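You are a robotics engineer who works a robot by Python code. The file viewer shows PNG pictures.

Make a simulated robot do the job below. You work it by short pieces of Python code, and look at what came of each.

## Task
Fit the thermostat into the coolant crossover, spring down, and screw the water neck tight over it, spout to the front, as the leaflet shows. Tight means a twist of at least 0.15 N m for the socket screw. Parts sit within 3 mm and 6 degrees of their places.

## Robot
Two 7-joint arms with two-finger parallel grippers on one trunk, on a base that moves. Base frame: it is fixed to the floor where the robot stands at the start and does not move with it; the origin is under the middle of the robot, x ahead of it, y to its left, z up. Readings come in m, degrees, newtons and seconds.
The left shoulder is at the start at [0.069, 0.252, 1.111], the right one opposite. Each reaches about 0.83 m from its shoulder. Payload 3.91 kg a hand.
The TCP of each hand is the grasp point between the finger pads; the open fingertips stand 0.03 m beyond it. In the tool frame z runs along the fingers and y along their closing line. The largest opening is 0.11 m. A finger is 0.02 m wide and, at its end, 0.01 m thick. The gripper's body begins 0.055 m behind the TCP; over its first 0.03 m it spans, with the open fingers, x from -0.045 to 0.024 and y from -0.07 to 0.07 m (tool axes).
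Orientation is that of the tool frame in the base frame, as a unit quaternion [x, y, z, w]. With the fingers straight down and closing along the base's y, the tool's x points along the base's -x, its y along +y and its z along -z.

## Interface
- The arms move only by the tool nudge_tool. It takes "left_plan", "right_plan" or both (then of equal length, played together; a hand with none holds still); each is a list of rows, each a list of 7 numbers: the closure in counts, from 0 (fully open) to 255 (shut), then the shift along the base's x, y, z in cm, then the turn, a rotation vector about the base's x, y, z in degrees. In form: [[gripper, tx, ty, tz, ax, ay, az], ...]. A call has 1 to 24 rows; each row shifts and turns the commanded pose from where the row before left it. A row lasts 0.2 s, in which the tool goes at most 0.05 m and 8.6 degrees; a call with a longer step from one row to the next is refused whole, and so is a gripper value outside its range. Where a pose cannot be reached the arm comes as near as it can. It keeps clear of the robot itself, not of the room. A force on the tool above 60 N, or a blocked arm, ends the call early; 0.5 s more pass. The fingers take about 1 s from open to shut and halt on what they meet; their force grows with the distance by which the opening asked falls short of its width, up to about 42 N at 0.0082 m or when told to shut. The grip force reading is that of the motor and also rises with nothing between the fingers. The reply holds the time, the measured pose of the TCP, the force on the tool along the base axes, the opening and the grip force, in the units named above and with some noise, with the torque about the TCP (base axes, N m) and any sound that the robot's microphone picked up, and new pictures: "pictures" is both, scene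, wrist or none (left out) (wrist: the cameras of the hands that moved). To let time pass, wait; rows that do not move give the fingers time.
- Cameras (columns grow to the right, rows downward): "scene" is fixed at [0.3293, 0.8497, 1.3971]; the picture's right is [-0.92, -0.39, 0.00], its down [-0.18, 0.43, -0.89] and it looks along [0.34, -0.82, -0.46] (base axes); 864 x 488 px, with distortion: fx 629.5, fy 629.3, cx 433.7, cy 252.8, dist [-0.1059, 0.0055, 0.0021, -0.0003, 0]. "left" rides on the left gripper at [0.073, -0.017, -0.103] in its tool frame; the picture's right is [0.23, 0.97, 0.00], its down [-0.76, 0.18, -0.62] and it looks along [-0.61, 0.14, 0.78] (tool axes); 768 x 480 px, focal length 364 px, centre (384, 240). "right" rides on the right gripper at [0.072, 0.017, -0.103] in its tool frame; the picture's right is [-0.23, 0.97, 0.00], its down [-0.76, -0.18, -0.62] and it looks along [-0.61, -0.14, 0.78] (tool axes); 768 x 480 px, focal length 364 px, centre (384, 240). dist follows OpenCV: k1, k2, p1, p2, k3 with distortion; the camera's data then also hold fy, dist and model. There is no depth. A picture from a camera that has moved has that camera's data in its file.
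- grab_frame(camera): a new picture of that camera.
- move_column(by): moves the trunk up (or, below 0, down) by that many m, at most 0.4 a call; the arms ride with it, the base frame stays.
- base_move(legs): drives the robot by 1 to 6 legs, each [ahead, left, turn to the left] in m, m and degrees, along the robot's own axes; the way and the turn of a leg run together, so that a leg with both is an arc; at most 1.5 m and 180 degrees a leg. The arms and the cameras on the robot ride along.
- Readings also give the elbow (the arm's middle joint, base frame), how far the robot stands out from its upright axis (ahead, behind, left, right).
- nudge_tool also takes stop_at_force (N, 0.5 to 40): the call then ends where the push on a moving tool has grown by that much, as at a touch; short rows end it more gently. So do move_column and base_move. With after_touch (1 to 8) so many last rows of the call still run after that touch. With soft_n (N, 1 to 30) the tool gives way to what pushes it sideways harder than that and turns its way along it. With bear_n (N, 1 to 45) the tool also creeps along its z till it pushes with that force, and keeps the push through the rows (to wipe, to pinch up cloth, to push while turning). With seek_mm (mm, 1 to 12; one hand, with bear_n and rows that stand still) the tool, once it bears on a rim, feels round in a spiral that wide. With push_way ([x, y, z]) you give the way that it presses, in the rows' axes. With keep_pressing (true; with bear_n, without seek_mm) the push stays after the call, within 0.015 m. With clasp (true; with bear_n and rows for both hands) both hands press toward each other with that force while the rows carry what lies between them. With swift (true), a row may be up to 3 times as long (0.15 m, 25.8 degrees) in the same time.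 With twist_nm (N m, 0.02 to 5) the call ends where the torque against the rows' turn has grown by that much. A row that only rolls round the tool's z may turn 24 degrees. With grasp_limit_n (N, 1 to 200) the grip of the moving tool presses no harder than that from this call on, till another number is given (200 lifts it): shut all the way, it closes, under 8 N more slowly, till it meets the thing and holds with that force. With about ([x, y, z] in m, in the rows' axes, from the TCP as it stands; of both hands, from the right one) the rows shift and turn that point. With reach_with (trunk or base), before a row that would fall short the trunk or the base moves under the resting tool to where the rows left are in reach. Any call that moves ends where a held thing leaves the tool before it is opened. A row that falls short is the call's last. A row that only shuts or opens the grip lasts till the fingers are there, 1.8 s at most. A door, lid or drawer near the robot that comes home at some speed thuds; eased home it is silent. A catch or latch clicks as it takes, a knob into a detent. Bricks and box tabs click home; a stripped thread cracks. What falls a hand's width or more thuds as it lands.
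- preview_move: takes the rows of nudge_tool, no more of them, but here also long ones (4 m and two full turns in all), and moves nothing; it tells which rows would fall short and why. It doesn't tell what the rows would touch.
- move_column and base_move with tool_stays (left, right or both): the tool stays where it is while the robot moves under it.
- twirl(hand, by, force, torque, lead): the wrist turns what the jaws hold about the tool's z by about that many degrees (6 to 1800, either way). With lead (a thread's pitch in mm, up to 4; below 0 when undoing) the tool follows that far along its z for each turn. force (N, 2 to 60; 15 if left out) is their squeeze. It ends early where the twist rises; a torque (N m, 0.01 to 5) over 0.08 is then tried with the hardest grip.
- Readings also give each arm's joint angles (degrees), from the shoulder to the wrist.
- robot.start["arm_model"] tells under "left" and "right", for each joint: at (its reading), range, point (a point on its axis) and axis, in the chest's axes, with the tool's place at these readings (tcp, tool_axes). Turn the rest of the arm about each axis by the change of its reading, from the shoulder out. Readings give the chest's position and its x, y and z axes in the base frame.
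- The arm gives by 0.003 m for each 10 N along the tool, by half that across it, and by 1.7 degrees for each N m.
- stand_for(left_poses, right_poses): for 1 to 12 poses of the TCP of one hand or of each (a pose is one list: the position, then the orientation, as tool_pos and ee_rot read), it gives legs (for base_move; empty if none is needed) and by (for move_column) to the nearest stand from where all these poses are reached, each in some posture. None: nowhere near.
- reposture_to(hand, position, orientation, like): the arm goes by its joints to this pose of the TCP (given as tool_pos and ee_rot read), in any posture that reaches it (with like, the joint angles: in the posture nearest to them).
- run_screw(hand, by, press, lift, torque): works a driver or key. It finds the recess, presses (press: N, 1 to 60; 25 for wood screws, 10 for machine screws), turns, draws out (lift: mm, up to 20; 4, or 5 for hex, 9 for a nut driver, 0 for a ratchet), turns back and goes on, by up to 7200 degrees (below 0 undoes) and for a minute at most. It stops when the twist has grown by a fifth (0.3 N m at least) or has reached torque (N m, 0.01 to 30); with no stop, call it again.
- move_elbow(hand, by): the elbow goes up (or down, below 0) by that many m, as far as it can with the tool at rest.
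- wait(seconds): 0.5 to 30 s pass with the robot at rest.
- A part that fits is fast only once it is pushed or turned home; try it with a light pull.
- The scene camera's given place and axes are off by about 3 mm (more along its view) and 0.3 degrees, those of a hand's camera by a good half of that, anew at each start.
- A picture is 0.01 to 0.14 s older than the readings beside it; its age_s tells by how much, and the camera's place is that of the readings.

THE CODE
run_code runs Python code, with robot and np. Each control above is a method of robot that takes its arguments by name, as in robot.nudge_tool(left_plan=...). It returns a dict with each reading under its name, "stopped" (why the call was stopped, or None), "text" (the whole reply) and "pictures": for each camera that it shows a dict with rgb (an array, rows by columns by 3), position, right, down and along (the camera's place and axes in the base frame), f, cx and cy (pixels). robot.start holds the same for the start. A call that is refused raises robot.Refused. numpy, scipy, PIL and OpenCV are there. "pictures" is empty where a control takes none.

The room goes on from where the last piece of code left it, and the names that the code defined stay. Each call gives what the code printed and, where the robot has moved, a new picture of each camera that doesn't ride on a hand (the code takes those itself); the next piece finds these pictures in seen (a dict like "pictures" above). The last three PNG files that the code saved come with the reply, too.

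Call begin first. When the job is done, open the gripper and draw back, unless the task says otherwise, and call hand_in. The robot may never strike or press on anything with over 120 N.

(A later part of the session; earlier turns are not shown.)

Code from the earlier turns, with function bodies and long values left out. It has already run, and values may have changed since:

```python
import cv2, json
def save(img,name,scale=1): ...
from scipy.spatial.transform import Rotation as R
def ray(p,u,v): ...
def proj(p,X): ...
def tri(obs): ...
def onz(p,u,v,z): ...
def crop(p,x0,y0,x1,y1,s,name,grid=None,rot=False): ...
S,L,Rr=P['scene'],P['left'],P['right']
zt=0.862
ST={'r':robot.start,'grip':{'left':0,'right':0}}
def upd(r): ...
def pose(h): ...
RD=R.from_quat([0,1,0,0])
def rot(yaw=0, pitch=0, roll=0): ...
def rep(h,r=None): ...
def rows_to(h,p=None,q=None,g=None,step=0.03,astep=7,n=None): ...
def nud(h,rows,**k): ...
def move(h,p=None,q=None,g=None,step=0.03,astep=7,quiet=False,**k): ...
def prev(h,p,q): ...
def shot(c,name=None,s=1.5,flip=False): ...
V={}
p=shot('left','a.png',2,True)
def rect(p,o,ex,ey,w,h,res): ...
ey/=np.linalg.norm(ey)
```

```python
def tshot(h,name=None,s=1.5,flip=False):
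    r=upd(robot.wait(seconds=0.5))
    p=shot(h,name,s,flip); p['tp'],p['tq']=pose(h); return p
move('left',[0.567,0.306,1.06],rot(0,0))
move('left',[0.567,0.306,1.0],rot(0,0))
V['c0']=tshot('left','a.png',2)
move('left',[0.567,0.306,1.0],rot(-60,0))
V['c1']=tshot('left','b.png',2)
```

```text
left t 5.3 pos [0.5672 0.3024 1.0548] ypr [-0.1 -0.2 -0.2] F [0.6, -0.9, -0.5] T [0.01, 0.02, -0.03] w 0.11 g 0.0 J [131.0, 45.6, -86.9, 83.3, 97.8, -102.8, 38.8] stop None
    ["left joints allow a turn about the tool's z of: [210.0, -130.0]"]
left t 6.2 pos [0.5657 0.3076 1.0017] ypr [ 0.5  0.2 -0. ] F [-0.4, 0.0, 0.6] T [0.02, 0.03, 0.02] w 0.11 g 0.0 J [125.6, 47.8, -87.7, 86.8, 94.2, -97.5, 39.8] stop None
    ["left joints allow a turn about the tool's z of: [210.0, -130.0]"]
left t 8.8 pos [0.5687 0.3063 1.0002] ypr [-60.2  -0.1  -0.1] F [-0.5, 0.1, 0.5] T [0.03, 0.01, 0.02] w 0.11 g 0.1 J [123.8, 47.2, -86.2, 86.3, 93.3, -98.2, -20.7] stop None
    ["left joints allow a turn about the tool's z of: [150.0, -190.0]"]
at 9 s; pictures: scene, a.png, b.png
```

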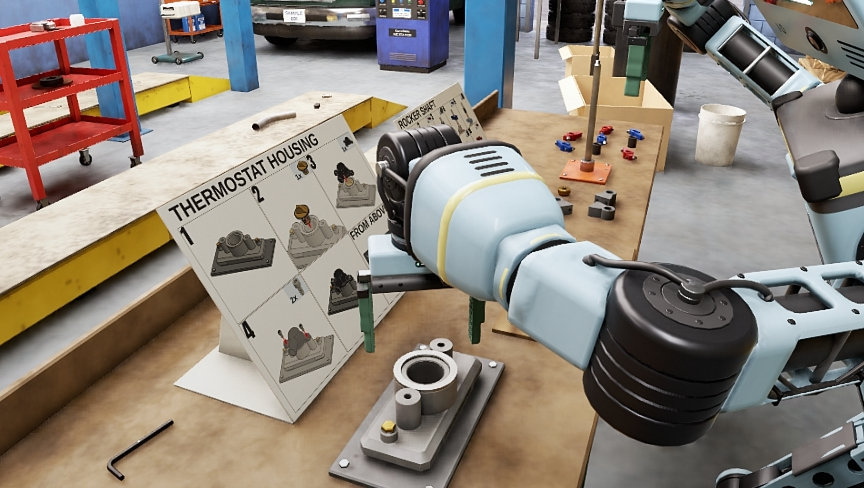

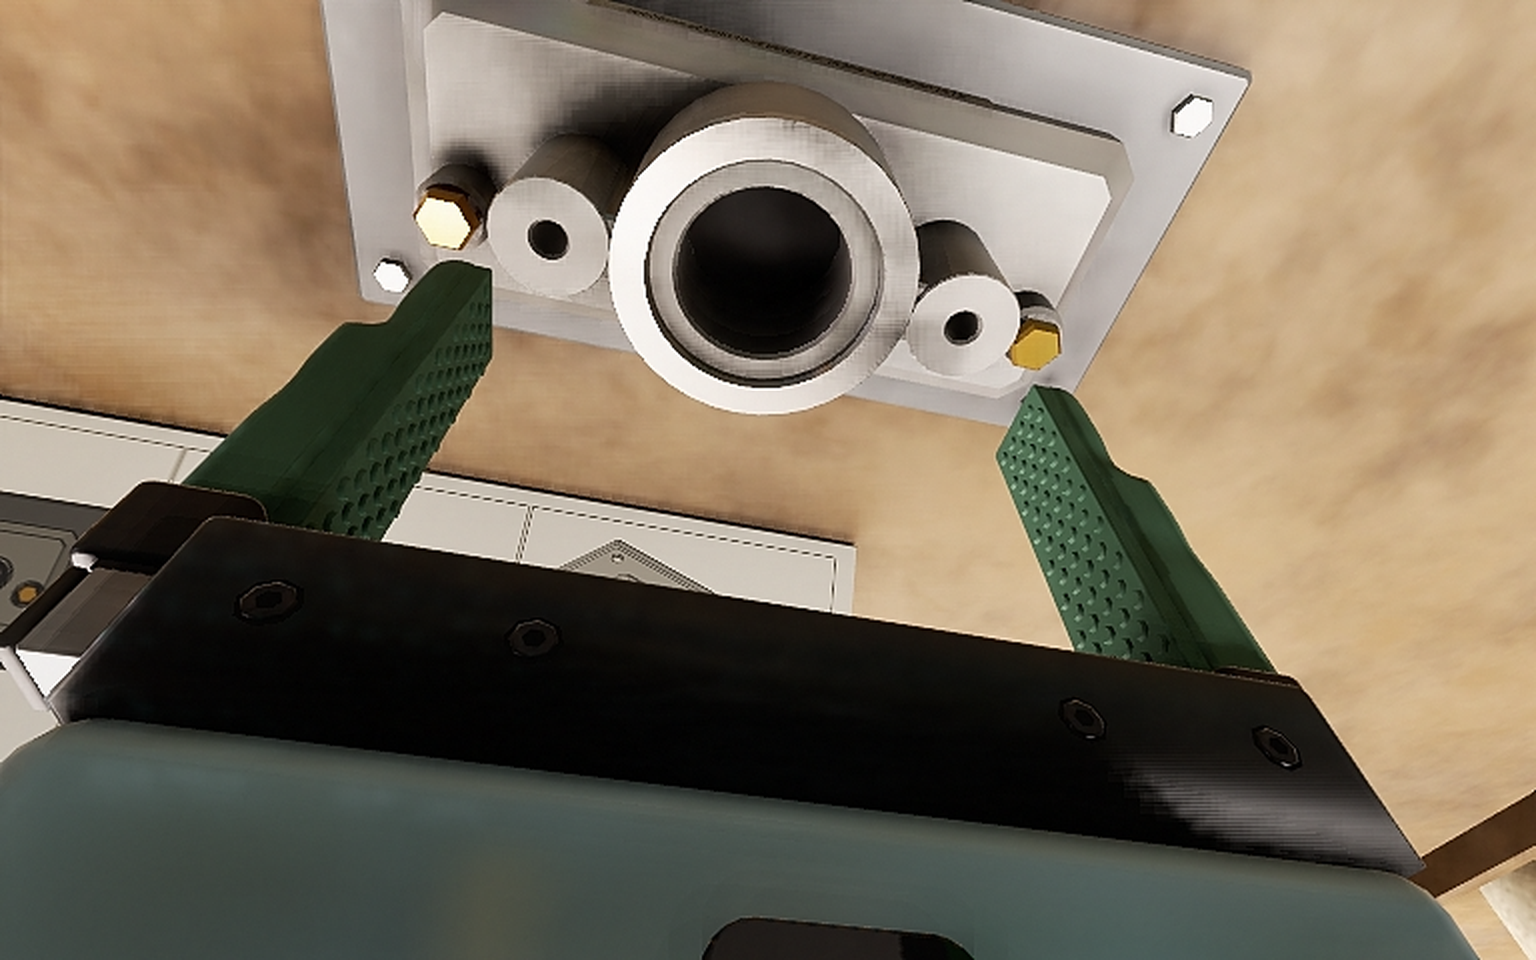

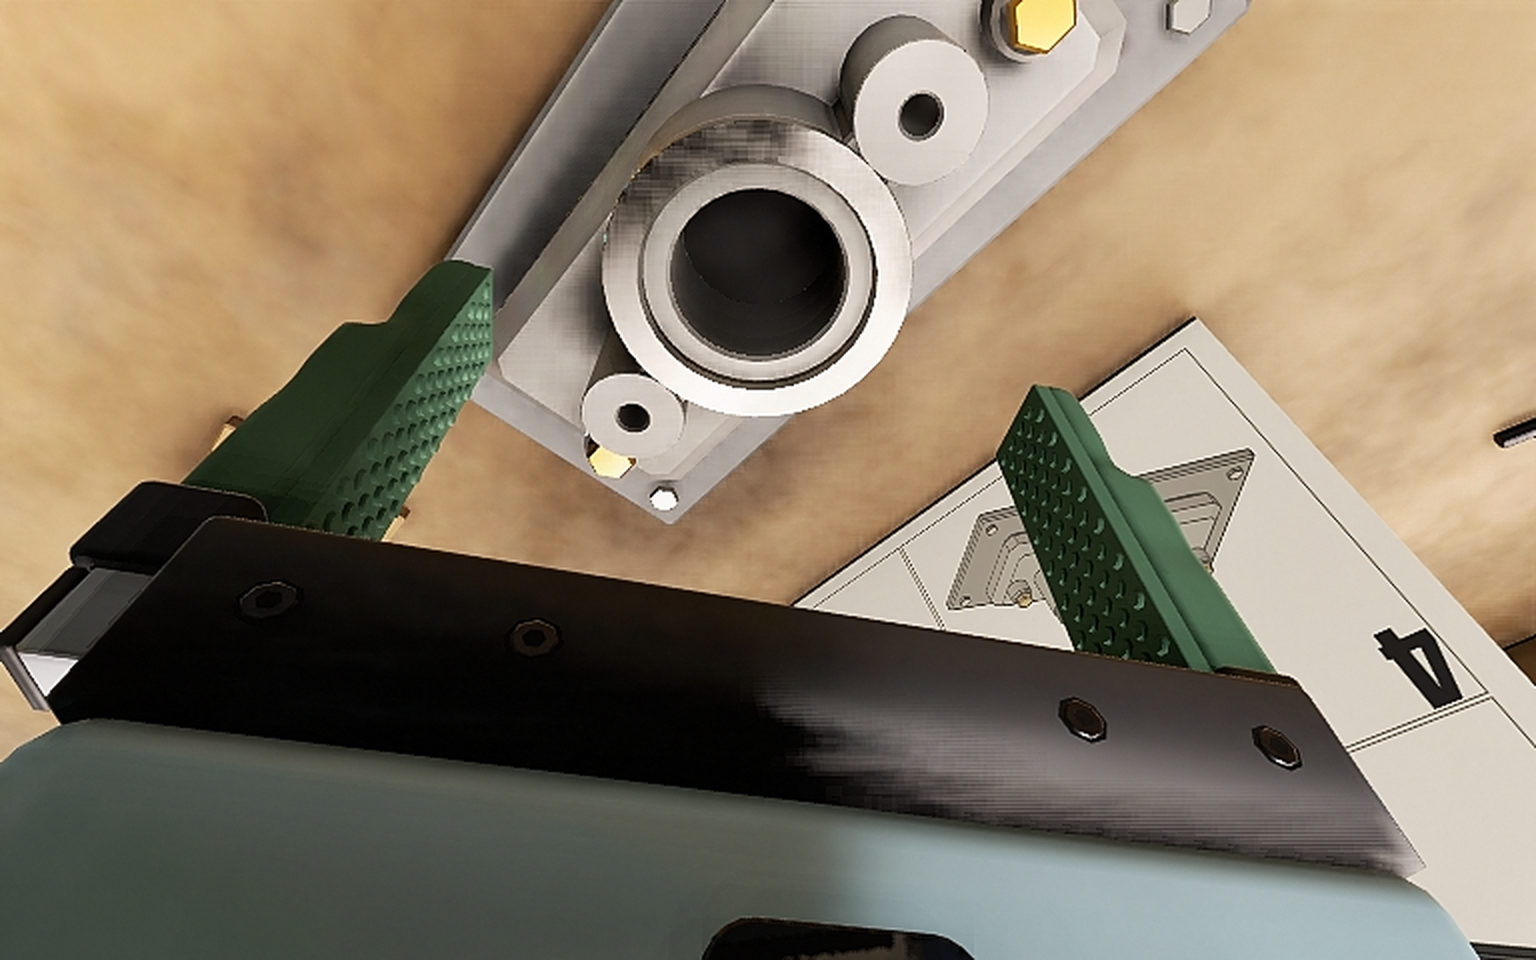

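```python
for k in('c0','c1'): print(V[k]['tp'],V[k]['position'])
move('left',[0.567,0.306,1.0],rot(-120,0))
V['c2']=tshot('left'); rep('left')
move('left',[0.567,0.306,1.0],rot(-180,0))
V['c3']=tshot('left'); rep('left')
move('left',[0.567,0.306,1.0],rot(-60,0))
move('left',[0.567,0.306,1.0],rot(60,0))
V['c4']=tshot('left'); rep('left')
move('left',[0.60,0.306,1.06],rot(0,0))
V['c5']=tshot('left'); rep('left')
save(np.vstack([np.hstack([V['c2']['rgb'],V['c3']['rgb']]),np.hstack([V['c4']['rgb'],V['c5']['rgb']])]),'a.png')
```

```text
[0.5657 0.3076 1.0018] [0.4931 0.2904 1.1042]
[0.5686 0.3064 1.0002] [0.5167 0.3602 1.1041]
left t 11.6 pos [0.566  0.3073 1.0035] ypr [-120.3   -0.1    0.3] F [0.1, 0.4, 1.2] T [-0.02, 0.04, -0.01] w 0.11 g 0.1 J [123.7, 47.6, -85.5, 86.9, 93.1, -98.5, -80.6] stop None
    ["left joints allow a turn about the tool's z of: [90.0, -250.0]"]
left t 12.1 pos [0.5646 0.3061 1.001 ] ypr [-120.    -0.2    0.1] F [0.0, 0.1, -0.6] T [-0.02, 0.03, 0.02] w 0.11 g 0.0 J [123.4, 47.6, -85.6, 86.8, 93.0, -98.3, -80.5] stop None
left t 14.2 pos [0.5684 0.3067 0.999 ] ypr [179.5   0.1   0. ] F [-0.1, 0.5, -0.2] T [-0.02, 0.03, 0.0] w 0.11 g 0.2 J [122.3, 47.2, -84.0, 86.4, 92.2, -99.1, -140.9] stop None
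    ["left joints allow a turn about the tool's z of: [30.0, -310.0]"]
left t 14.7 pos [0.5684 0.3067 0.9992] ypr [179.8  -0.    0. ] F [0.7, -0.6, 0.6] T [0.01, -0.02, 0.01] w 0.11 g 0.0 J [122.3, 47.2, -84.0, 86.4, 92.2, -99.1, -140.7] stop None
left t 18.7 pos [0.5669 0.307  1.0007] ypr [-59.8  -0.    0. ] F [0.3, 0.3, 0.3] T [0.01, -0.03, 0.01] w 0.11 g 0.1 J [122.6, 47.4, -85.5, 86.7, 92.8, -98.0, -20.3] stop None
    ["left joints allow a turn about the tool's z of: [150.0, -190.0]"]
left t 22.6 pos [0.567  0.3043 1.001 ] ypr [60.   0.  -0.2] F [-0.3, 0.0, 0.2] T [0.03, 0.04, -0.02] w 0.11 g 0.0 J [126.5, 47.4, -89.0, 86.9, 94.8, -96.9, 99.8] stop None
    ["left joints allow a turn about the tool's z of: [270.0, -70.0]"]
left t 23.1 pos [0.567  0.3043 1.0008] ypr [59.7  0.1 -0.2] F [1.1, 0.5, 0.0] T [0.0, 0.02, -0.01] w 0.11 g 0.1 J [126.5, 47.4, -89.0, 86.9, 94.8, -96.9, 99.7] stop None
left t 25.3 pos [0.6    0.3052 1.0589] ypr [ 0. -0.  0.] F [-0.7, 0.1, 0.2] T [-0.01, 0.04, -0.01] w 0.11 g 0.0 J [128.9, 40.4, -84.9, 73.1, 94.4, -103.8, 33.5] stop None
    ["left joints allow a turn about the tool's z of: [200.0, -140.0]"]
left t 25.8 pos [0.5998 0.3056 1.0586] ypr [ 0.2 -0.   0. ] F [0.7, 0.3, 0.5] T [0.0, 0.0, -0.03] w 0.11 g 0.1 J [128.9, 40.5, -85.0, 73.1, 94.4, -103.8, 33.7] stop None
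at 26 s; pictures: scene, a.png
```

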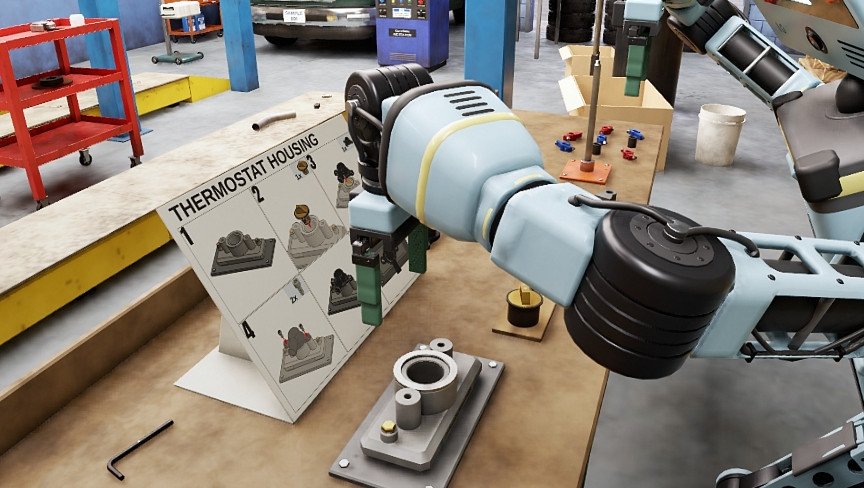

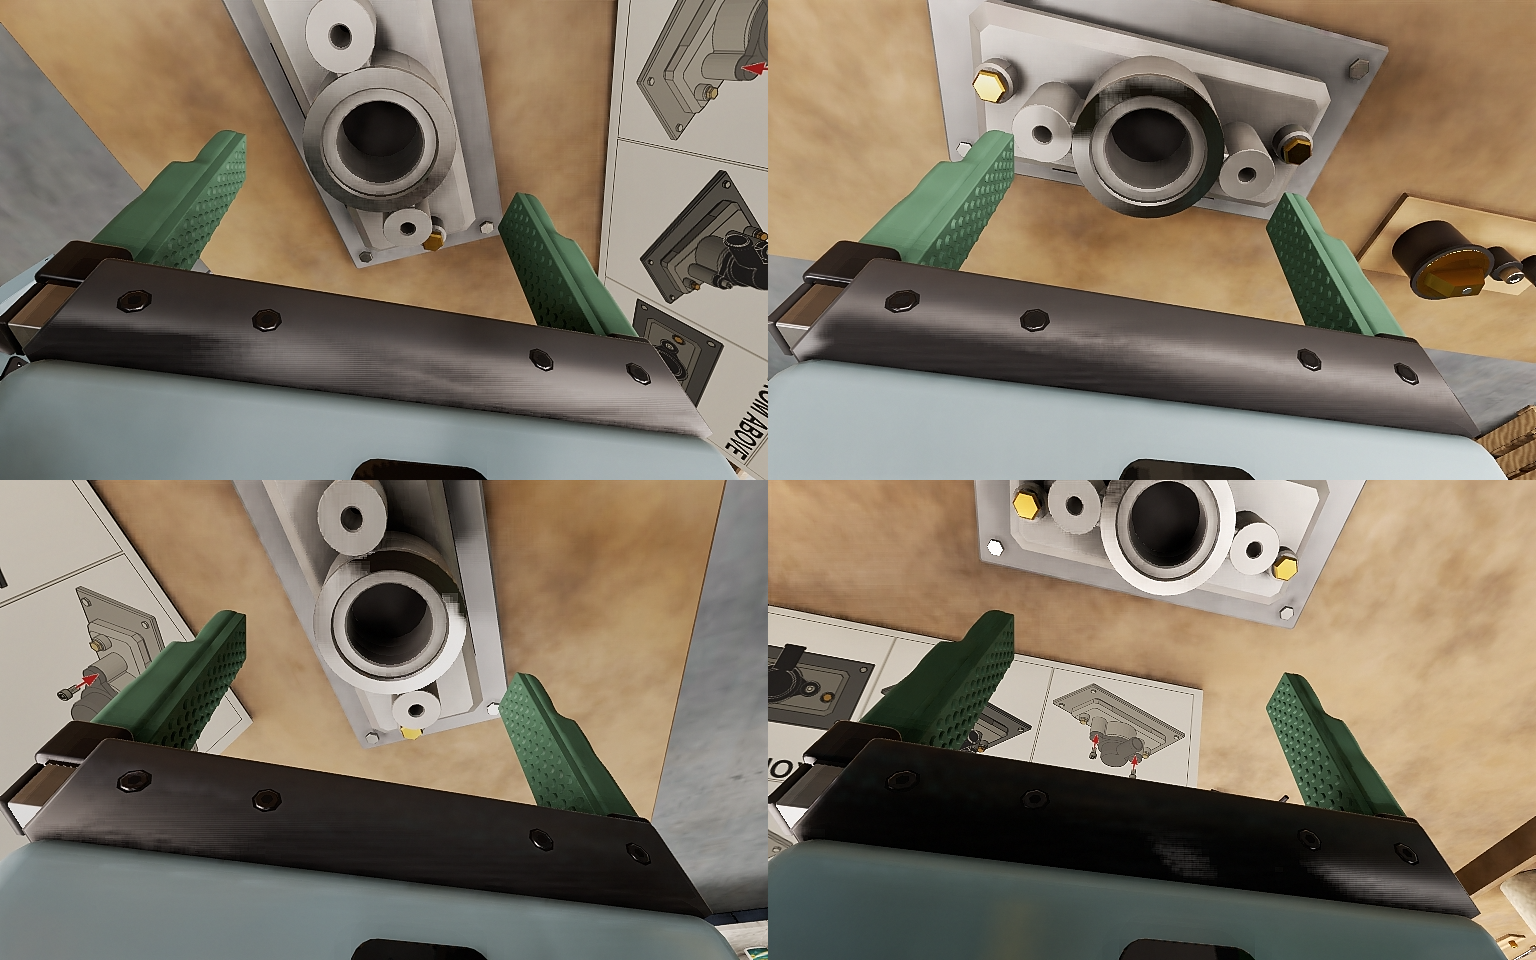

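```python
from scipy.optimize import least_squares
from scipy.ndimage import map_coordinates, gaussian_filter
def edgepts(p,c,r,dr=0.002,sign=0,n=48,arc=(0,360),thr=6,ch=None):
    g=p['rgb'].astype(float); g=g.mean(2) if ch is None else g@np.array(ch)
    g=gaussian_filter(g,0.6)
    out=[]; rs=np.linspace(r-dr,r+dr,41)
    for a in np.radians(np.linspace(arc[0],arc[1],n,endpoint=False)):
        X=np.array(c)+np.outer(rs,[np.cos(a),np.sin(a),0]); uv=proj(p,X)
        if uv.min()<2 or uv[:,0].max()>g.shape[1]-3 or uv[:,1].max()>g.shape[0]-3: continue
        v=map_coordinates(g,[uv[:,1],uv[:,0]],order=3,prefilter=True)
        px=np.linalg.norm(uv[-1]-uv[0])/40
        d=np.gradient(v)/px; d=np.abs(d) if sign==0 else d*sign
        i=d.argmax()
        if 0<i<40 and d[i]>thr: out.append(uv[i])
    return np.array(out).reshape(-1,2)
def onzs(p,uv,z):
    x=(uv[:,0]-p['cx'])/p['f'];y=(uv[:,1]-p['cy'])/p['f']
    d=p['along']+np.outer(x,p['right'])+np.outer(y,p['down'])
    return p['position']+d*((z-p['position'][2])/d[:,2])[:,None]
def fitc(p,c,r,dr=0.002,sign=0,it=2,fixr=False,**k):
    c=np.array(c,float)
    for i in range(it):
        uv=edgepts(p,c,r,dr if i==0 else min(dr,0.0012),sign,**k)
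        if len(uv)<6: return None
        X=onzs(p,uv,c[2])[:,:2]
        s=least_squares(lambda a:(np.linalg.norm(X-a[:2],axis=1)-(r if fixr else a[2]))*1000,[c[0],c[1],r],loss='cauchy',f_scale=0.2,x_scale=0.001)
        c[:2]=s.x[:2]
        if not fixr: r=s.x[2]
    return c,r,uv[np.abs(s.fun)<0.5],np.median(np.abs(s.fun))
man={'c0':((548,238),(962,327)),'c1':((632,417),(921,115)),'c2':((408*2,229*2),(340*2,35*2)),'c3':((479*2,174*2),(273*2,134*2)),'c4':((351*2,37*2),(416*2,230*2)),'c5':((306*2,25*2),(487*2,69*2))}
OBS=[]
for j,nm in enumerate(['hR','hL']):
    X,res=tri([(V[k],man[k][j][0]/2-.25,man[k][j][1]/2-.25) for k in man]); print(nm,X,res)
    for k in man:
        c=onz(V[k],man[k][j][0]/2,man[k][j][1]/2,X[2])
        f=fitc(V[k],c,0.0046,0.0015,1)
        print(k,f[0],round(f[1],5),len(f[2]),round(f[3],3)); OBS.append((k,nm,f[2]))
        f=fitc(V[k],f[0],0.0145,0.002,0,fixr=False)
        print('   outer',f[0],round(f[1],5),len(f[2]),round(f[3],3))
```

```text
hR [0.5643 0.256  0.9406] [[0.4, 0.6], [-0.6, 0.1], [1.5, -0.6], [1.9, 0.1], [0.1, 1.8], [0.7, -2.8]]
c0 [0.5645 0.2557 0.9406] 0.0046 47 0.079
   outer [0.5643 0.2558 0.9406] 0.01363 41 0.061
c1 [0.5648 0.256  0.9406] 0.00459 45 0.072
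   outer [0.5647 0.2562 0.9406] 0.01359 41 0.082
c2 [0.5634 0.256  0.9406] 0.00453 38 0.174
   outer [0.5634 0.2561 0.9406] 0.01371 37 0.136
c3 [0.5638 0.257  0.9406] 0.00422 42 0.113
   outer [0.5635 0.2568 0.9406] 0.01377 37 0.129
c4 [0.5643 0.256  0.9406] 0.00436 48 0.103
   outer [0.5641 0.2562 0.9406] 0.01368 38 0.076
c5 [0.5661 0.256  0.9406] 0.00449 48 0.076
   outer [0.5658 0.2558 0.9406] 0.01385 35 0.072
hL [0.5628 0.3569 0.9407] [[1.5, 0.3], [-0.2, -1.0], [2.8, 0.3], [2.2, -0.5], [0.1, 1.8], [0.1, -2.2]]
c0 [0.5631 0.3563 0.9407] 0.00459 41 0.067
   outer [0.5629 0.3564 0.9407] 0.01365 44 0.082
c1 [0.5635 0.3564 0.9407] 0.00455 45 0.093
   outer [0.5632 0.3564 0.9407] 0.01358 45 0.065
c2 [0.562  0.3567 0.9407] 0.0043 42 0.102
   outer [0.5617 0.3567 0.9407] 0.01372 34 0.082
c3 [0.5625 0.3572 0.9407] 0.0041 38 0.131
   outer [0.5622 0.3571 0.9407] 0.01372 42 0.14
c4 [0.5626 0.3562 0.9407] 0.00459 39 0.061
   outer [0.5626 0.3561 0.9407] 0.01359 43 0.124
c5 [0.5646 0.357  0.9407] 0.00451 42 0.123
   outer [0.5643 0.357  0.9407] 0.01369 46 0.123
at 26 s; pictures: none, as the robot has not moved
```

```python
C0=np.array([0.5635,0.3065,0.938])
def aim(q,dist,tx=0.0):
    return C0-q.apply([tx,0,dist])
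move('left',aim(rot(0,30),0.09),rot(0,30),quiet=True); V['c6']=tshot('left'); rep('left')
move('left',aim(rot(0,0,25),0.09),rot(0,0,25),quiet=True); V['c7']=tshot('left'); rep('left')
move('left',aim(rot(0,0,-25),0.09),rot(0,0,-25),quiet=True); V['c8']=tshot('left'); rep('left')
move('left',[0.50,0.306,1.08],rot(0,0),quiet=True); V['c9']=tshot('left'); rep('left')
save(np.vstack([np.hstack([V['c6']['rgb'],V['c7']['rgb']]),np.hstack([V['c8']['rgb'],V['c9']['rgb']])]),'a.png')
```

```text
left t 27.8 pos [0.5185 0.3082 1.0166] ypr [ 0.1 29.8  0.2] F [-0.2, -0.3, 0.3] T [0.01, 0.04, -0.01] w 0.11 g 0.1 J [124.1, 65.7, -82.8, 121.3, 73.2, -82.5, 56.2] stop None
left t 30.0 pos [0.5632 0.2683 1.0203] ypr [-0.2  0.1 24.8] F [0.1, 0.5, 0.0] T [0.0, -0.02, 0.0] w 0.11 g 0.0 J [133.5, 33.9, -99.2, 87.3, 86.4, -109.3, 49.4] stop None
left t 32.6 pos [0.5629 0.344  1.0176] ypr [  0.1   0.1 -24.7] F [-0.7, 0.9, 0.2] T [0.0, -0.03, -0.01] w 0.11 g 0.0 J [121.7, 56.9, -83.3, 79.9, 112.8, -89.5, 25.1] stop None
left t 34.9 pos [0.5005 0.3055 1.0818] ypr [ 0.3 -0.1 -0.3] F [0.1, -0.4, 0.7] T [0.02, 0.02, 0.0] w 0.11 g 0.1 J [135.4, 53.5, -85.1, 98.4, 103.1, -106.1, 47.6] stop None
at 35 s; pictures: scene, a.png
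```

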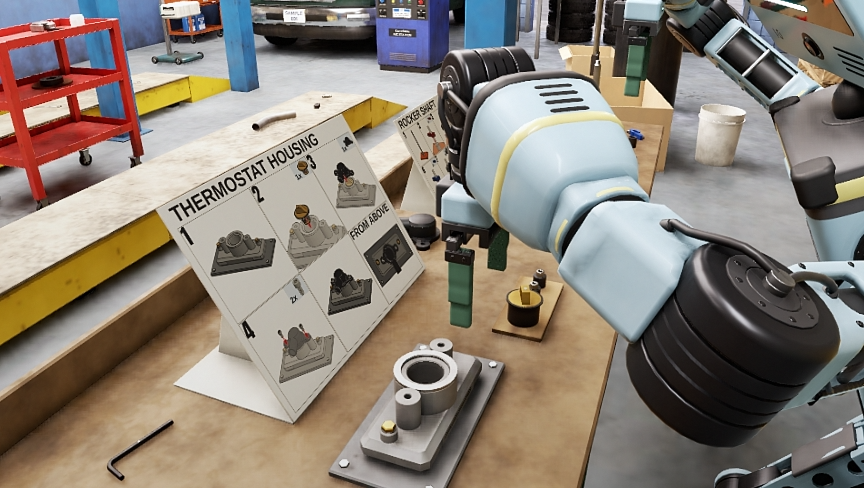

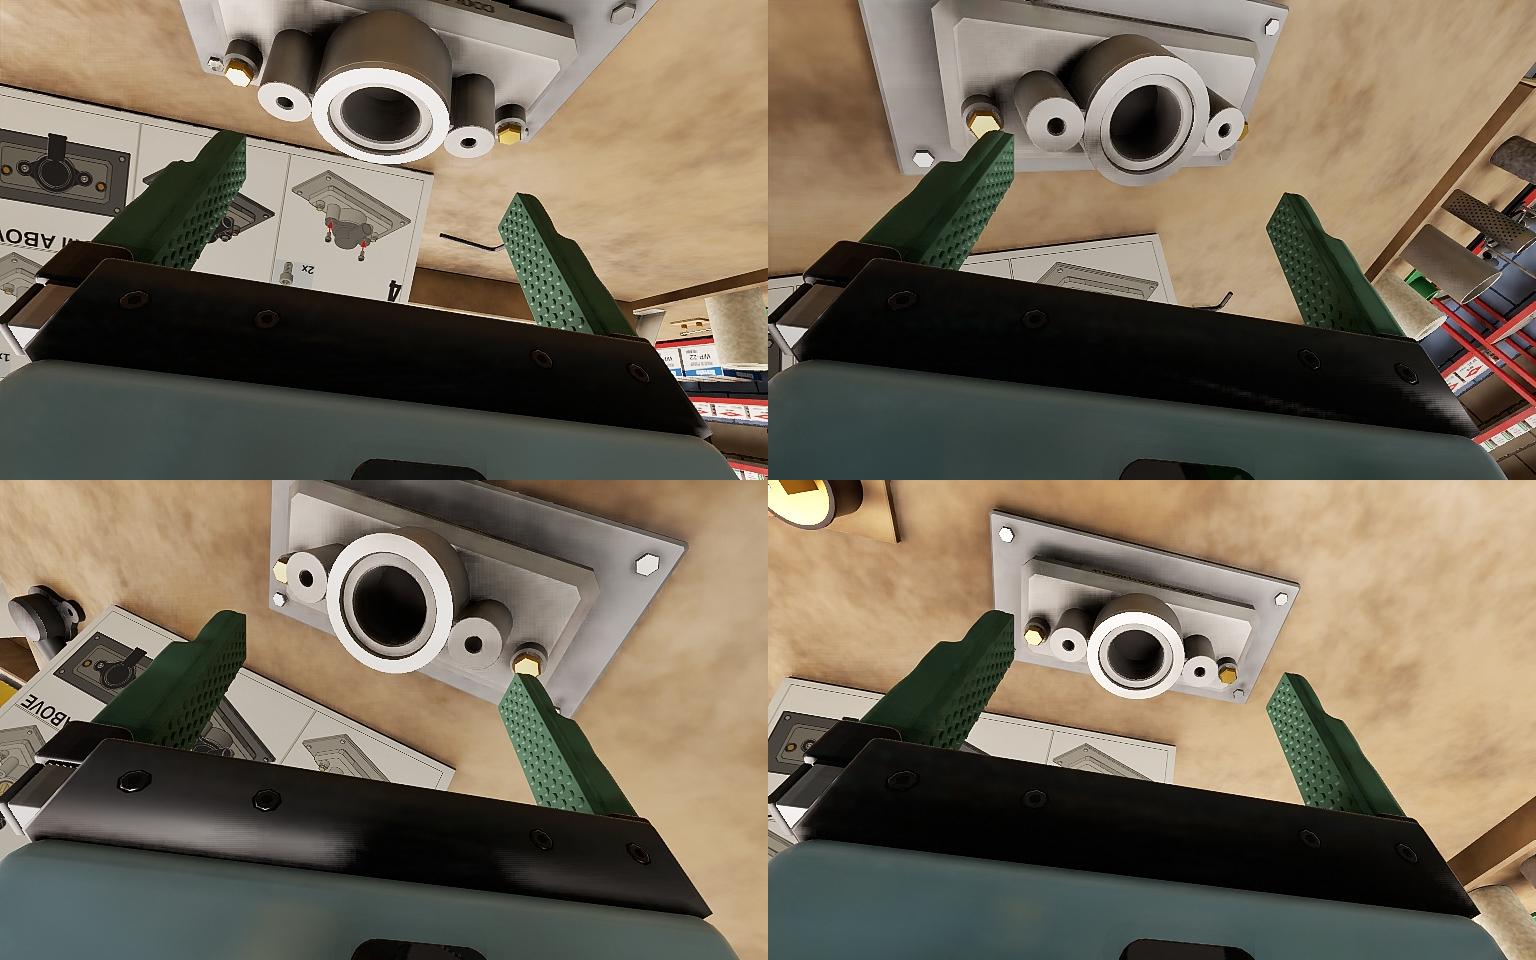

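```python
man.update({'c6':((285*2,102*2),(468*2,142*2)),'c7':((288*2,126*2),(456*2,130*2)),'c8':((306*2,98*2),(473*2,164*2)),'c9':((301*2,166*2),(432*2,191*2))})
V['c10']=L; man['c10']=((637/1.5*2,370/1.5*2),(741/1.5*2,389/1.5*2))
PT={}
for k in man:
    for j in range(2):
        c=onz(V[k],man[k][j][0]/2,man[k][j][1]/2,0.938)
        f=fitc(V[k],c,0.0046,0.002 if k!='c10' else 0.003,1)
        f2=fitc(V[k],f[0],0.0138,0.002,0)
        a=proj(V[k],f[0])[0]; b=proj(V[k],f2[0])[0]
        PT[k,j]=(a+b)/2 if k!='c10' else a
        print(k,j,a,b-a)
CAL={'left':np.zeros(6),'right':np.zeros(6)}
def corr(p,x):
    M=np.stack([p['right'],p['down'],p['along']],1)
    M=R.from_matrix(M).as_matrix()
    q=dict(p); q['position']=p['position']+M@x[:3]/1000
    M2=M@R.from_rotvec(x[3:6],degrees=True).as_matrix()
    q['right'],q['down'],q['along']=M2.T
    return q
def resid(x):
    o=[]
    for (k,j),uv in PT.items():
        o+=list(proj(corr(V[k],x[:6]),x[6+3*j:9+3*j])[0]-uv)
    return np.r_[o,x[:3]/2*0.4,x[3:6]/0.2*0.4]
s=least_squares(resid,np.r_[np.zeros(6),0.564,0.256,0.938,0.563,0.357,0.938],x_scale=[1]*3+[.1]*3+[.001]*6)
print(s.x); print(s.fun[:-6].reshape(-1,4))
print(np.sqrt(np.diag(np.linalg.inv(s.jac.T@s.jac)))*0.4)
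for k in ['c0','c1','c2','c3','c6']:
    p=V[k]; print(p['tq'].inv().apply(p['position']-p['tp']),p['tq'].inv().apply(p['along']))
```

```text
c0 0 [273.6516 119.5672] [ 0.2712 -0.2506]
c0 1 [480.9155 163.8383] [ 0.4181 -0.3374]
c1 0 [315.9538 208.7885] [ 0.0408 -0.3602]
c1 1 [460.191  58.252] [-0.5231 -0.5957]
c2 0 [407.5539 228.4913] [-0.0203 -0.1949]
c2 1 [340.8004  36.2054] [-0.7811  0.1539]
c3 0 [478.2789 174.2398] [0.0988 0.6689]
c3 1 [274.2223 133.7536] [0.0895 0.5775]
c4 0 [350.9975  38.5916] [0.6111 0.2515]
c4 1 [415.9619 230.563 ] [-0.0781 -0.2259]
c5 0 [306.121   25.7108] [-0.22   -0.7313]
c5 1 [485.7693  69.9222] [ 0.2441 -0.5113]
c6 0 [284.4455 103.0906] [ 0.2627 -0.1183]
c6 1 [468.153  142.8101] [ 0.1159 -0.1884]
c7 0 [288.1001 126.5709] [-0.1647 -0.5236]
c7 1 [456.5015 130.0542] [-0.002  -0.1659]
c8 0 [305.6244  97.8831] [ 0.2055 -0.1482]
c8 1 [473.08   164.3306] [ 0.2715 -0.2362]
c9 0 [299.8641 165.12  ] [ 0.3022 -0.1263]
c9 1 [431.3343 191.683 ] [ 0.2746 -0.1831]
c10 0 [424.3884 246.8738] [ 0.1046 -0.1467]
c10 1 [494.0839 258.7967] [0.0815 0.0697]
[ 0.3809 -2.719  -2.8099 -0.1634  0.0445 -0.2976  0.5641  0.2543  0.9342
  0.5622  0.3588  0.9341]
[[ 1.134  -0.3902  0.459  -0.5386]
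 [-1.1151 -1.0991 -1.3176 -1.3613]
 [ 0.2445 -0.5809  0.9201 -0.0843]
 [ 0.5568 -0.0051  0.744  -0.2226]
 [ 0.1609  0.9697 -0.2112  0.4209]
 [ 0.3504 -0.2966  0.7444 -0.0475]
 [-2.0888 -0.5619 -0.9149  0.265 ]
 [-0.348   1.9378 -0.0994  1.4124]
 [ 0.045  -0.5173  0.2101 -0.228 ]
 [-0.0979  1.0473  0.508   0.9039]
 [-0.1628 -0.5556  0.1808 -0.3454]]
[0.2435 0.308  0.5195 0.0612 0.0576 0.102  0.0001 0.0002 0.0002 0.0001
 0.0002 0.0002]
[ 0.0721 -0.0169 -0.1028] [-0.6061  0.1434  0.7823]
[ 0.0726 -0.0179 -0.1039] [-0.6069  0.1422  0.782 ]
[ 0.0729 -0.0171 -0.104 ] [-0.6091  0.1419  0.7803]
[ 0.0699 -0.0163 -0.1042] [-0.6051  0.1426  0.7833]
[ 0.073  -0.0159 -0.1036] [-0.6069  0.1436  0.7818]
at 35 s; pictures: none, as the robot has not moved
```

```python
for i in range(6):
    r=robot.grab_frame(camera='left'); p=r['pictures']['left']
    print([k for k in r.keys()] if i==0 else '',p['position'],p['along'],p['right'],r.get('left_tool_pos'))
for i in range(6):
    r=robot.wait(seconds=0.5); print(r['left_tool_pos'],r['left_ee_rot'],r['robot x, y, heading'],r['chest position'])
    p=robot.grab_frame(camera='left')['pictures']['left']; print('    ',p['position'],p['along'],p['right'], proj(p,fitc(p,[0.5641,0.2543,0.9342],0.0046,0.003,1)[0]))
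```

```text
['stopped', 'text', 'taken', 'pictures'] [0.4272 0.289  1.1842] [ 0.6065  0.1379 -0.783 ] [-0.2304  0.973  -0.0071] None
 [0.4272 0.289  1.1842] [ 0.6065  0.1379 -0.783 ] [-0.2304  0.973  -0.0071] None
 [0.4272 0.289  1.1842] [ 0.6065  0.1379 -0.783 ] [-0.2304  0.973  -0.0071] None
 [0.4272 0.289  1.1842] [ 0.6065  0.1379 -0.783 ] [-0.2304  0.973  -0.0071] None
 [0.4272 0.289  1.1842] [ 0.6065  0.1379 -0.783 ] [-0.2304  0.973  -0.0071] None
 [0.4272 0.289  1.1842] [ 0.6065  0.1379 -0.783 ] [-0.2304  0.973  -0.0071] None
[0.5004, 0.3056, 1.0818] [-0.003, 1.0, -0.003, -0.001] [-0.0022, 0.0006, -0.2] [0.0503, -0.0013, 1.1231]
     [0.4272 0.2891 1.1842] [ 0.6065  0.1379 -0.783 ] [-0.2305  0.973  -0.0071] [[299.7999 165.1203]]
[0.5004, 0.3057, 1.0818] [-0.003, 1.0, -0.003, -0.001] [-0.0022, 0.0006, -0.2] [0.0503, -0.0013, 1.1231]
     [0.4272 0.2891 1.1842] [ 0.6065  0.138  -0.783 ] [-0.2306  0.973  -0.0072] [[299.7605 165.0829]]
[0.5004, 0.3057, 1.0818] [-0.003, 1.0, -0.003, -0.001] [-0.0022, 0.0006, -0.2] [0.0503, -0.0013, 1.1231]
     [0.4272 0.2891 1.1842] [ 0.6065  0.138  -0.783 ] [-0.2306  0.973  -0.0071] [[299.739  165.0834]]
[0.5004, 0.3056, 1.0818] [-0.003, 1.0, -0.003, -0.001] [-0.0022, 0.0006, -0.2] [0.0503, -0.0013, 1.1231]
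     [0.4272 0.2891 1.1842] [ 0.6065  0.138  -0.783 ] [-0.2305  0.973  -0.0071] [[299.8039 165.1   ]]
[0.5004, 0.3056, 1.0818] [-0.003, 1.0, -0.003, -0.001] [-0.0022, 0.0006, -0.2] [0.0503, -0.0013, 1.1231]
     [0.4272 0.2891 1.1842] [ 0.6065  0.1379 -0.783 ] [-0.2305  0.973  -0.0071] [[299.7732 165.0991]]
[0.5004, 0.3056, 1.0818] [-0.003, 1.0, -0.003, -0.001] [-0.0022, 0.0006, -0.2] [0.0503, -0.0013, 1.1231]
     [0.4272 0.2891 1.1842] [ 0.6065  0.1379 -0.783 ] [-0.2305  0.973  -0.0071] [[299.7873 165.0904]]
at 38 s; pictures: scene
```

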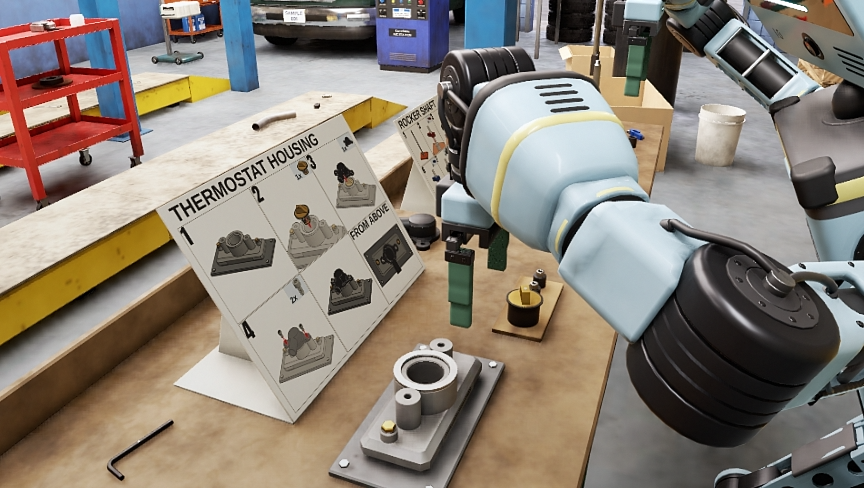

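```python
L['tp'],L['tq']=np.array(robot.start['left_tool_pos']),R.from_quat(robot.start['left_ee_rot'])
offs=[];rots=[]
for k in man:
    p=V[k]; M=R.from_matrix(np.stack([p['right'],p['down'],p['along']],1))
    offs.append(p['tq'].inv().apply(p['position']-p['tp'])); rots.append(p['tq'].inv()*M)
off0=np.mean(offs,0); rot0=R.concatenate(rots).mean()
for k,o,r_ in zip(man,offs,rots): print(k,(o-off0)*1000,(r_*rot0.inv()).as_rotvec(degrees=True),V[k]['tq'].apply(o-off0)*1000)
def fromtool(p):
    q=dict(p); q['position']=p['tp']+p['tq'].apply(off0); q['right'],q['down'],q['along']=(p['tq']*rot0).as_matrix().T; return q
V2={k:fromtool(V[k]) for k in man}
def resid2(x):
    o=[]
    for (k,j),uv in PT.items():
        o+=list(proj(corr(V2[k],x[:6]),x[6+3*j:9+3*j])[0]-uv)
    return np.r_[o,x[:3]/2*0.4,x[3:6]/0.2*0.4]
s2=least_squares(resid2,s.x,x_scale=[1]*3+[.1]*3+[.001]*6)
print(s2.x,s2.cost,s.cost); print(s2.fun[:-6].reshape(-1,4))
```

```text
c0 [-0.7435 -0.2545  0.4563] [-0.0253  0.0617 -0.1239] [ 0.7472 -0.2515 -0.4518]
c1 [-0.2053 -1.1942 -0.6097] [-0.0374  0.033  -0.0001] [-0.9295 -0.7774  0.6097]
c2 [ 0.1358 -0.4374 -0.6921] [-0.0121 -0.1358 -0.0063] [-0.3133  0.335   0.6917]
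c3 [-2.8606  0.3763 -0.9097] [-0.0257  0.1469 -0.0517] [-2.862  -0.3649  0.9097]
c4 [0.2138 1.5563 0.665 ] [ 0.0984  0.0266 -0.0985] [-1.4491  0.5997 -0.6713]
c5 [1.0706 0.1515 0.3903] [ 0.0245 -0.0237  0.0661] [-1.0712  0.1472 -0.3903]
c6 [ 0.2068  0.7761 -0.3407] [-0.0968  0.0196 -0.0616] [-0.3511  0.7744  0.1955]
c7 [ 1.4548 -0.7775  0.3838] [0.0042 0.0179 0.1317] [-1.4564 -0.5382 -0.6764]
c8 [-0.2182  0.1304 -0.7375] [ 0.115  -0.1009 -0.0107] [0.2163 0.4273 0.6158]
c9 [ 0.8081 -0.0168  1.1367] [ 0.1067 -0.0991  0.122 ] [-0.8102 -0.0284 -1.1349]
c10 [ 0.1377 -0.3103  0.2576] [-0.1514  0.0539  0.0331] [-0.137  -0.3116 -0.2564]
[ 0.6757 -0.8205 -4.693  -0.0335 -0.028  -0.266   0.5653  0.2539  0.9346
  0.5633  0.3594  0.9348] 25.681863665207615 13.843073243884001
[[ 1.3856  1.2309 -0.6773  0.2685]
 [-1.4155 -1.0966 -1.9038 -1.5534]
 [ 1.3689 -1.2991  1.6616 -2.2491]
 [ 0.5083  1.1962  0.8321  1.7784]
 [ 0.7031  0.0471  0.528  -0.8583]
 [ 0.4231 -0.4199  0.6119 -0.2183]
 [ 0.3526  0.4077  0.6903  1.157 ]
 [-1.5858 -0.9703 -0.7882 -0.4325]
 [-1.1817  1.81   -1.2659  1.7706]
 [-0.8435  0.212  -0.3076  0.2585]
 [-0.0274 -0.6349  0.7798 -0.1108]]
at 38 s; pictures: none, as the robot has not moved
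```

```python
HR=s.x[6:9].copy(); HL=s.x[9:12].copy(); CAL['left']=s.x[:6].copy()
move('left',[0.565,0.306,1.0],rot(0,0))
def holes(p):
    q=corr(p,CAL['left']); o=[]
    for c in(HR,HL):
        f=fitc(q,c,0.0046,0.003,1); f=fitc(q,f[0],0.0046,0.002,1); o.append(proj(q,f[0])[0])
    return np.array(o)
for i,d in enumerate([0,1,-1,1,-1,0,0,0.1,-0.1,0.1,-0.1]):
    r=nud('left',[[0,0,d,0,0,0,0],[0,0,0,0,0,0,0]])
    p=shot('left'); print(d,r['left_tool_pos'],r['left_ee_rot'],p['position'],holes(p).ravel(),r['time_s'])
```

```text
left t 39.8 pos [0.5645 0.3051 1.0011] ypr [-0.2 -0.2  0.1] F [0.2, -0.3, -0.6] T [-0.03, -0.01, 0.05] w 0.11 g 0.1 J [128.7, 47.6, -90.3, 87.1, 96.2, -97.2, 39.7] stop None
    ["left joints allow a turn about the tool's z of: [210.0, -130.0]"]
0 [0.5645, 0.3051, 1.001] [0.002, 1.0, 0.001, -0.002] [0.4916 0.2889 1.1053] [279.1082 127.1192 483.8045 168.3552] 40.3
1 [0.5649, 0.3157, 1.0009] [0.002, 1.0, 0.001, -0.002] [0.4914 0.2994 1.1045] [256.8658 121.6649 464.5558 163.9696] 41.1
-1 [0.5638, 0.3049, 0.9993] [0.002, 1.0, 0.001, -0.002] [0.4911 0.2879 1.1031] [278.8155 128.2679 484.666  169.709 ] 41.8
1 [0.5638, 0.3161, 0.9988] [0.001, 1.0, 0.001, -0.002] [0.491  0.2985 1.1026] [255.0745 123.5774 465.164  166.3256] 42.4
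-1 [0.5649, 0.3056, 0.9987] [0.002, 1.0, 0.001, -0.002] [0.492  0.2905 1.1017] [277.0148 128.3815 484.7401 170.3008] 43.3
0 [0.5651, 0.3055, 0.9989] [0.002, 1.0, 0.001, -0.002] [0.4922 0.2905 1.1018] [277.341  127.942  484.9573 169.8139] 43.7
0 [0.5651, 0.3056, 0.9989] [0.002, 1.0, 0.001, -0.002] [0.4922 0.2905 1.1018] [277.2948 127.8989 484.9739 169.6549] 44.2
0.1 [0.5653, 0.3051, 0.9983] [0.002, 1.0, 0.001, -0.002] [0.4921 0.2891 1.1022] [277.5466 127.0887 484.1788 168.9204] 44.8
-0.1 [0.565, 0.3051, 0.9994] [0.002, 1.0, 0.001, -0.002] [0.4919 0.2888 1.1025] [279.6681 126.593  486.6566 168.3005] 45.3
0.1 [0.5638, 0.3057, 0.9993] [0.002, 1.0, 0.001, -0.002] [0.4915 0.2898 1.1021] [276.6749 127.7467 483.8401 169.4591] 45.9
-0.1 [0.5638, 0.3057, 0.9995] [0.002, 1.0, 0.001, -0.002] [0.4915 0.2898 1.1023] [276.7913 127.5275 483.8189 169.2836] 46.4
at 46 s; pictures: scene
```

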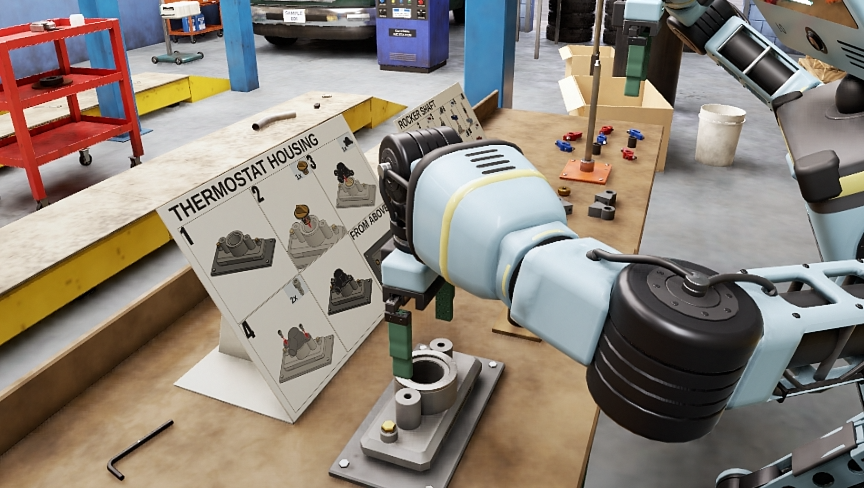

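```python
def cs(h,name=None,s=2):
    p=tshot(h,name,s); return corr(p,CAL[h])
move('left',[0.52,0.15,1.04],rot(0,0),quiet=True)
move('left',[0.505,0.05,0.99],rot(0,0))
V['t0']=cs('left','a.png')
move('left',[0.505,0.05,0.99],rot(-90,0))
V['t1']=cs('left','b.png')
```

```text
left t 49.5 pos [0.5011 0.052  0.9922] ypr [-0.   0.2  0.1] F [0.1, 0.4, -0.2] T [0.01, -0.04, 0.02] w 0.11 g 0.1 J [125.7, 20.0, -87.5, 93.8, 96.6, -94.5, 74.1] stop None
    ["left joints allow a turn about the tool's z of: [240.0, -100.0]"]
left t 53.1 pos [0.5065 0.0495 0.9873] ypr [-89.8   0.1   0.1] F [0.0, 0.4, 0.7] T [-0.01, 0.0, -0.03] w 0.11 g 0.0 J [123.8, 19.4, -85.5, 92.5, 95.0, -95.8, -16.3] stop None
    ["left joints allow a turn about the tool's z of: [150.0, -190.0]"]
at 54 s; pictures: scene, a.png, b.png
```

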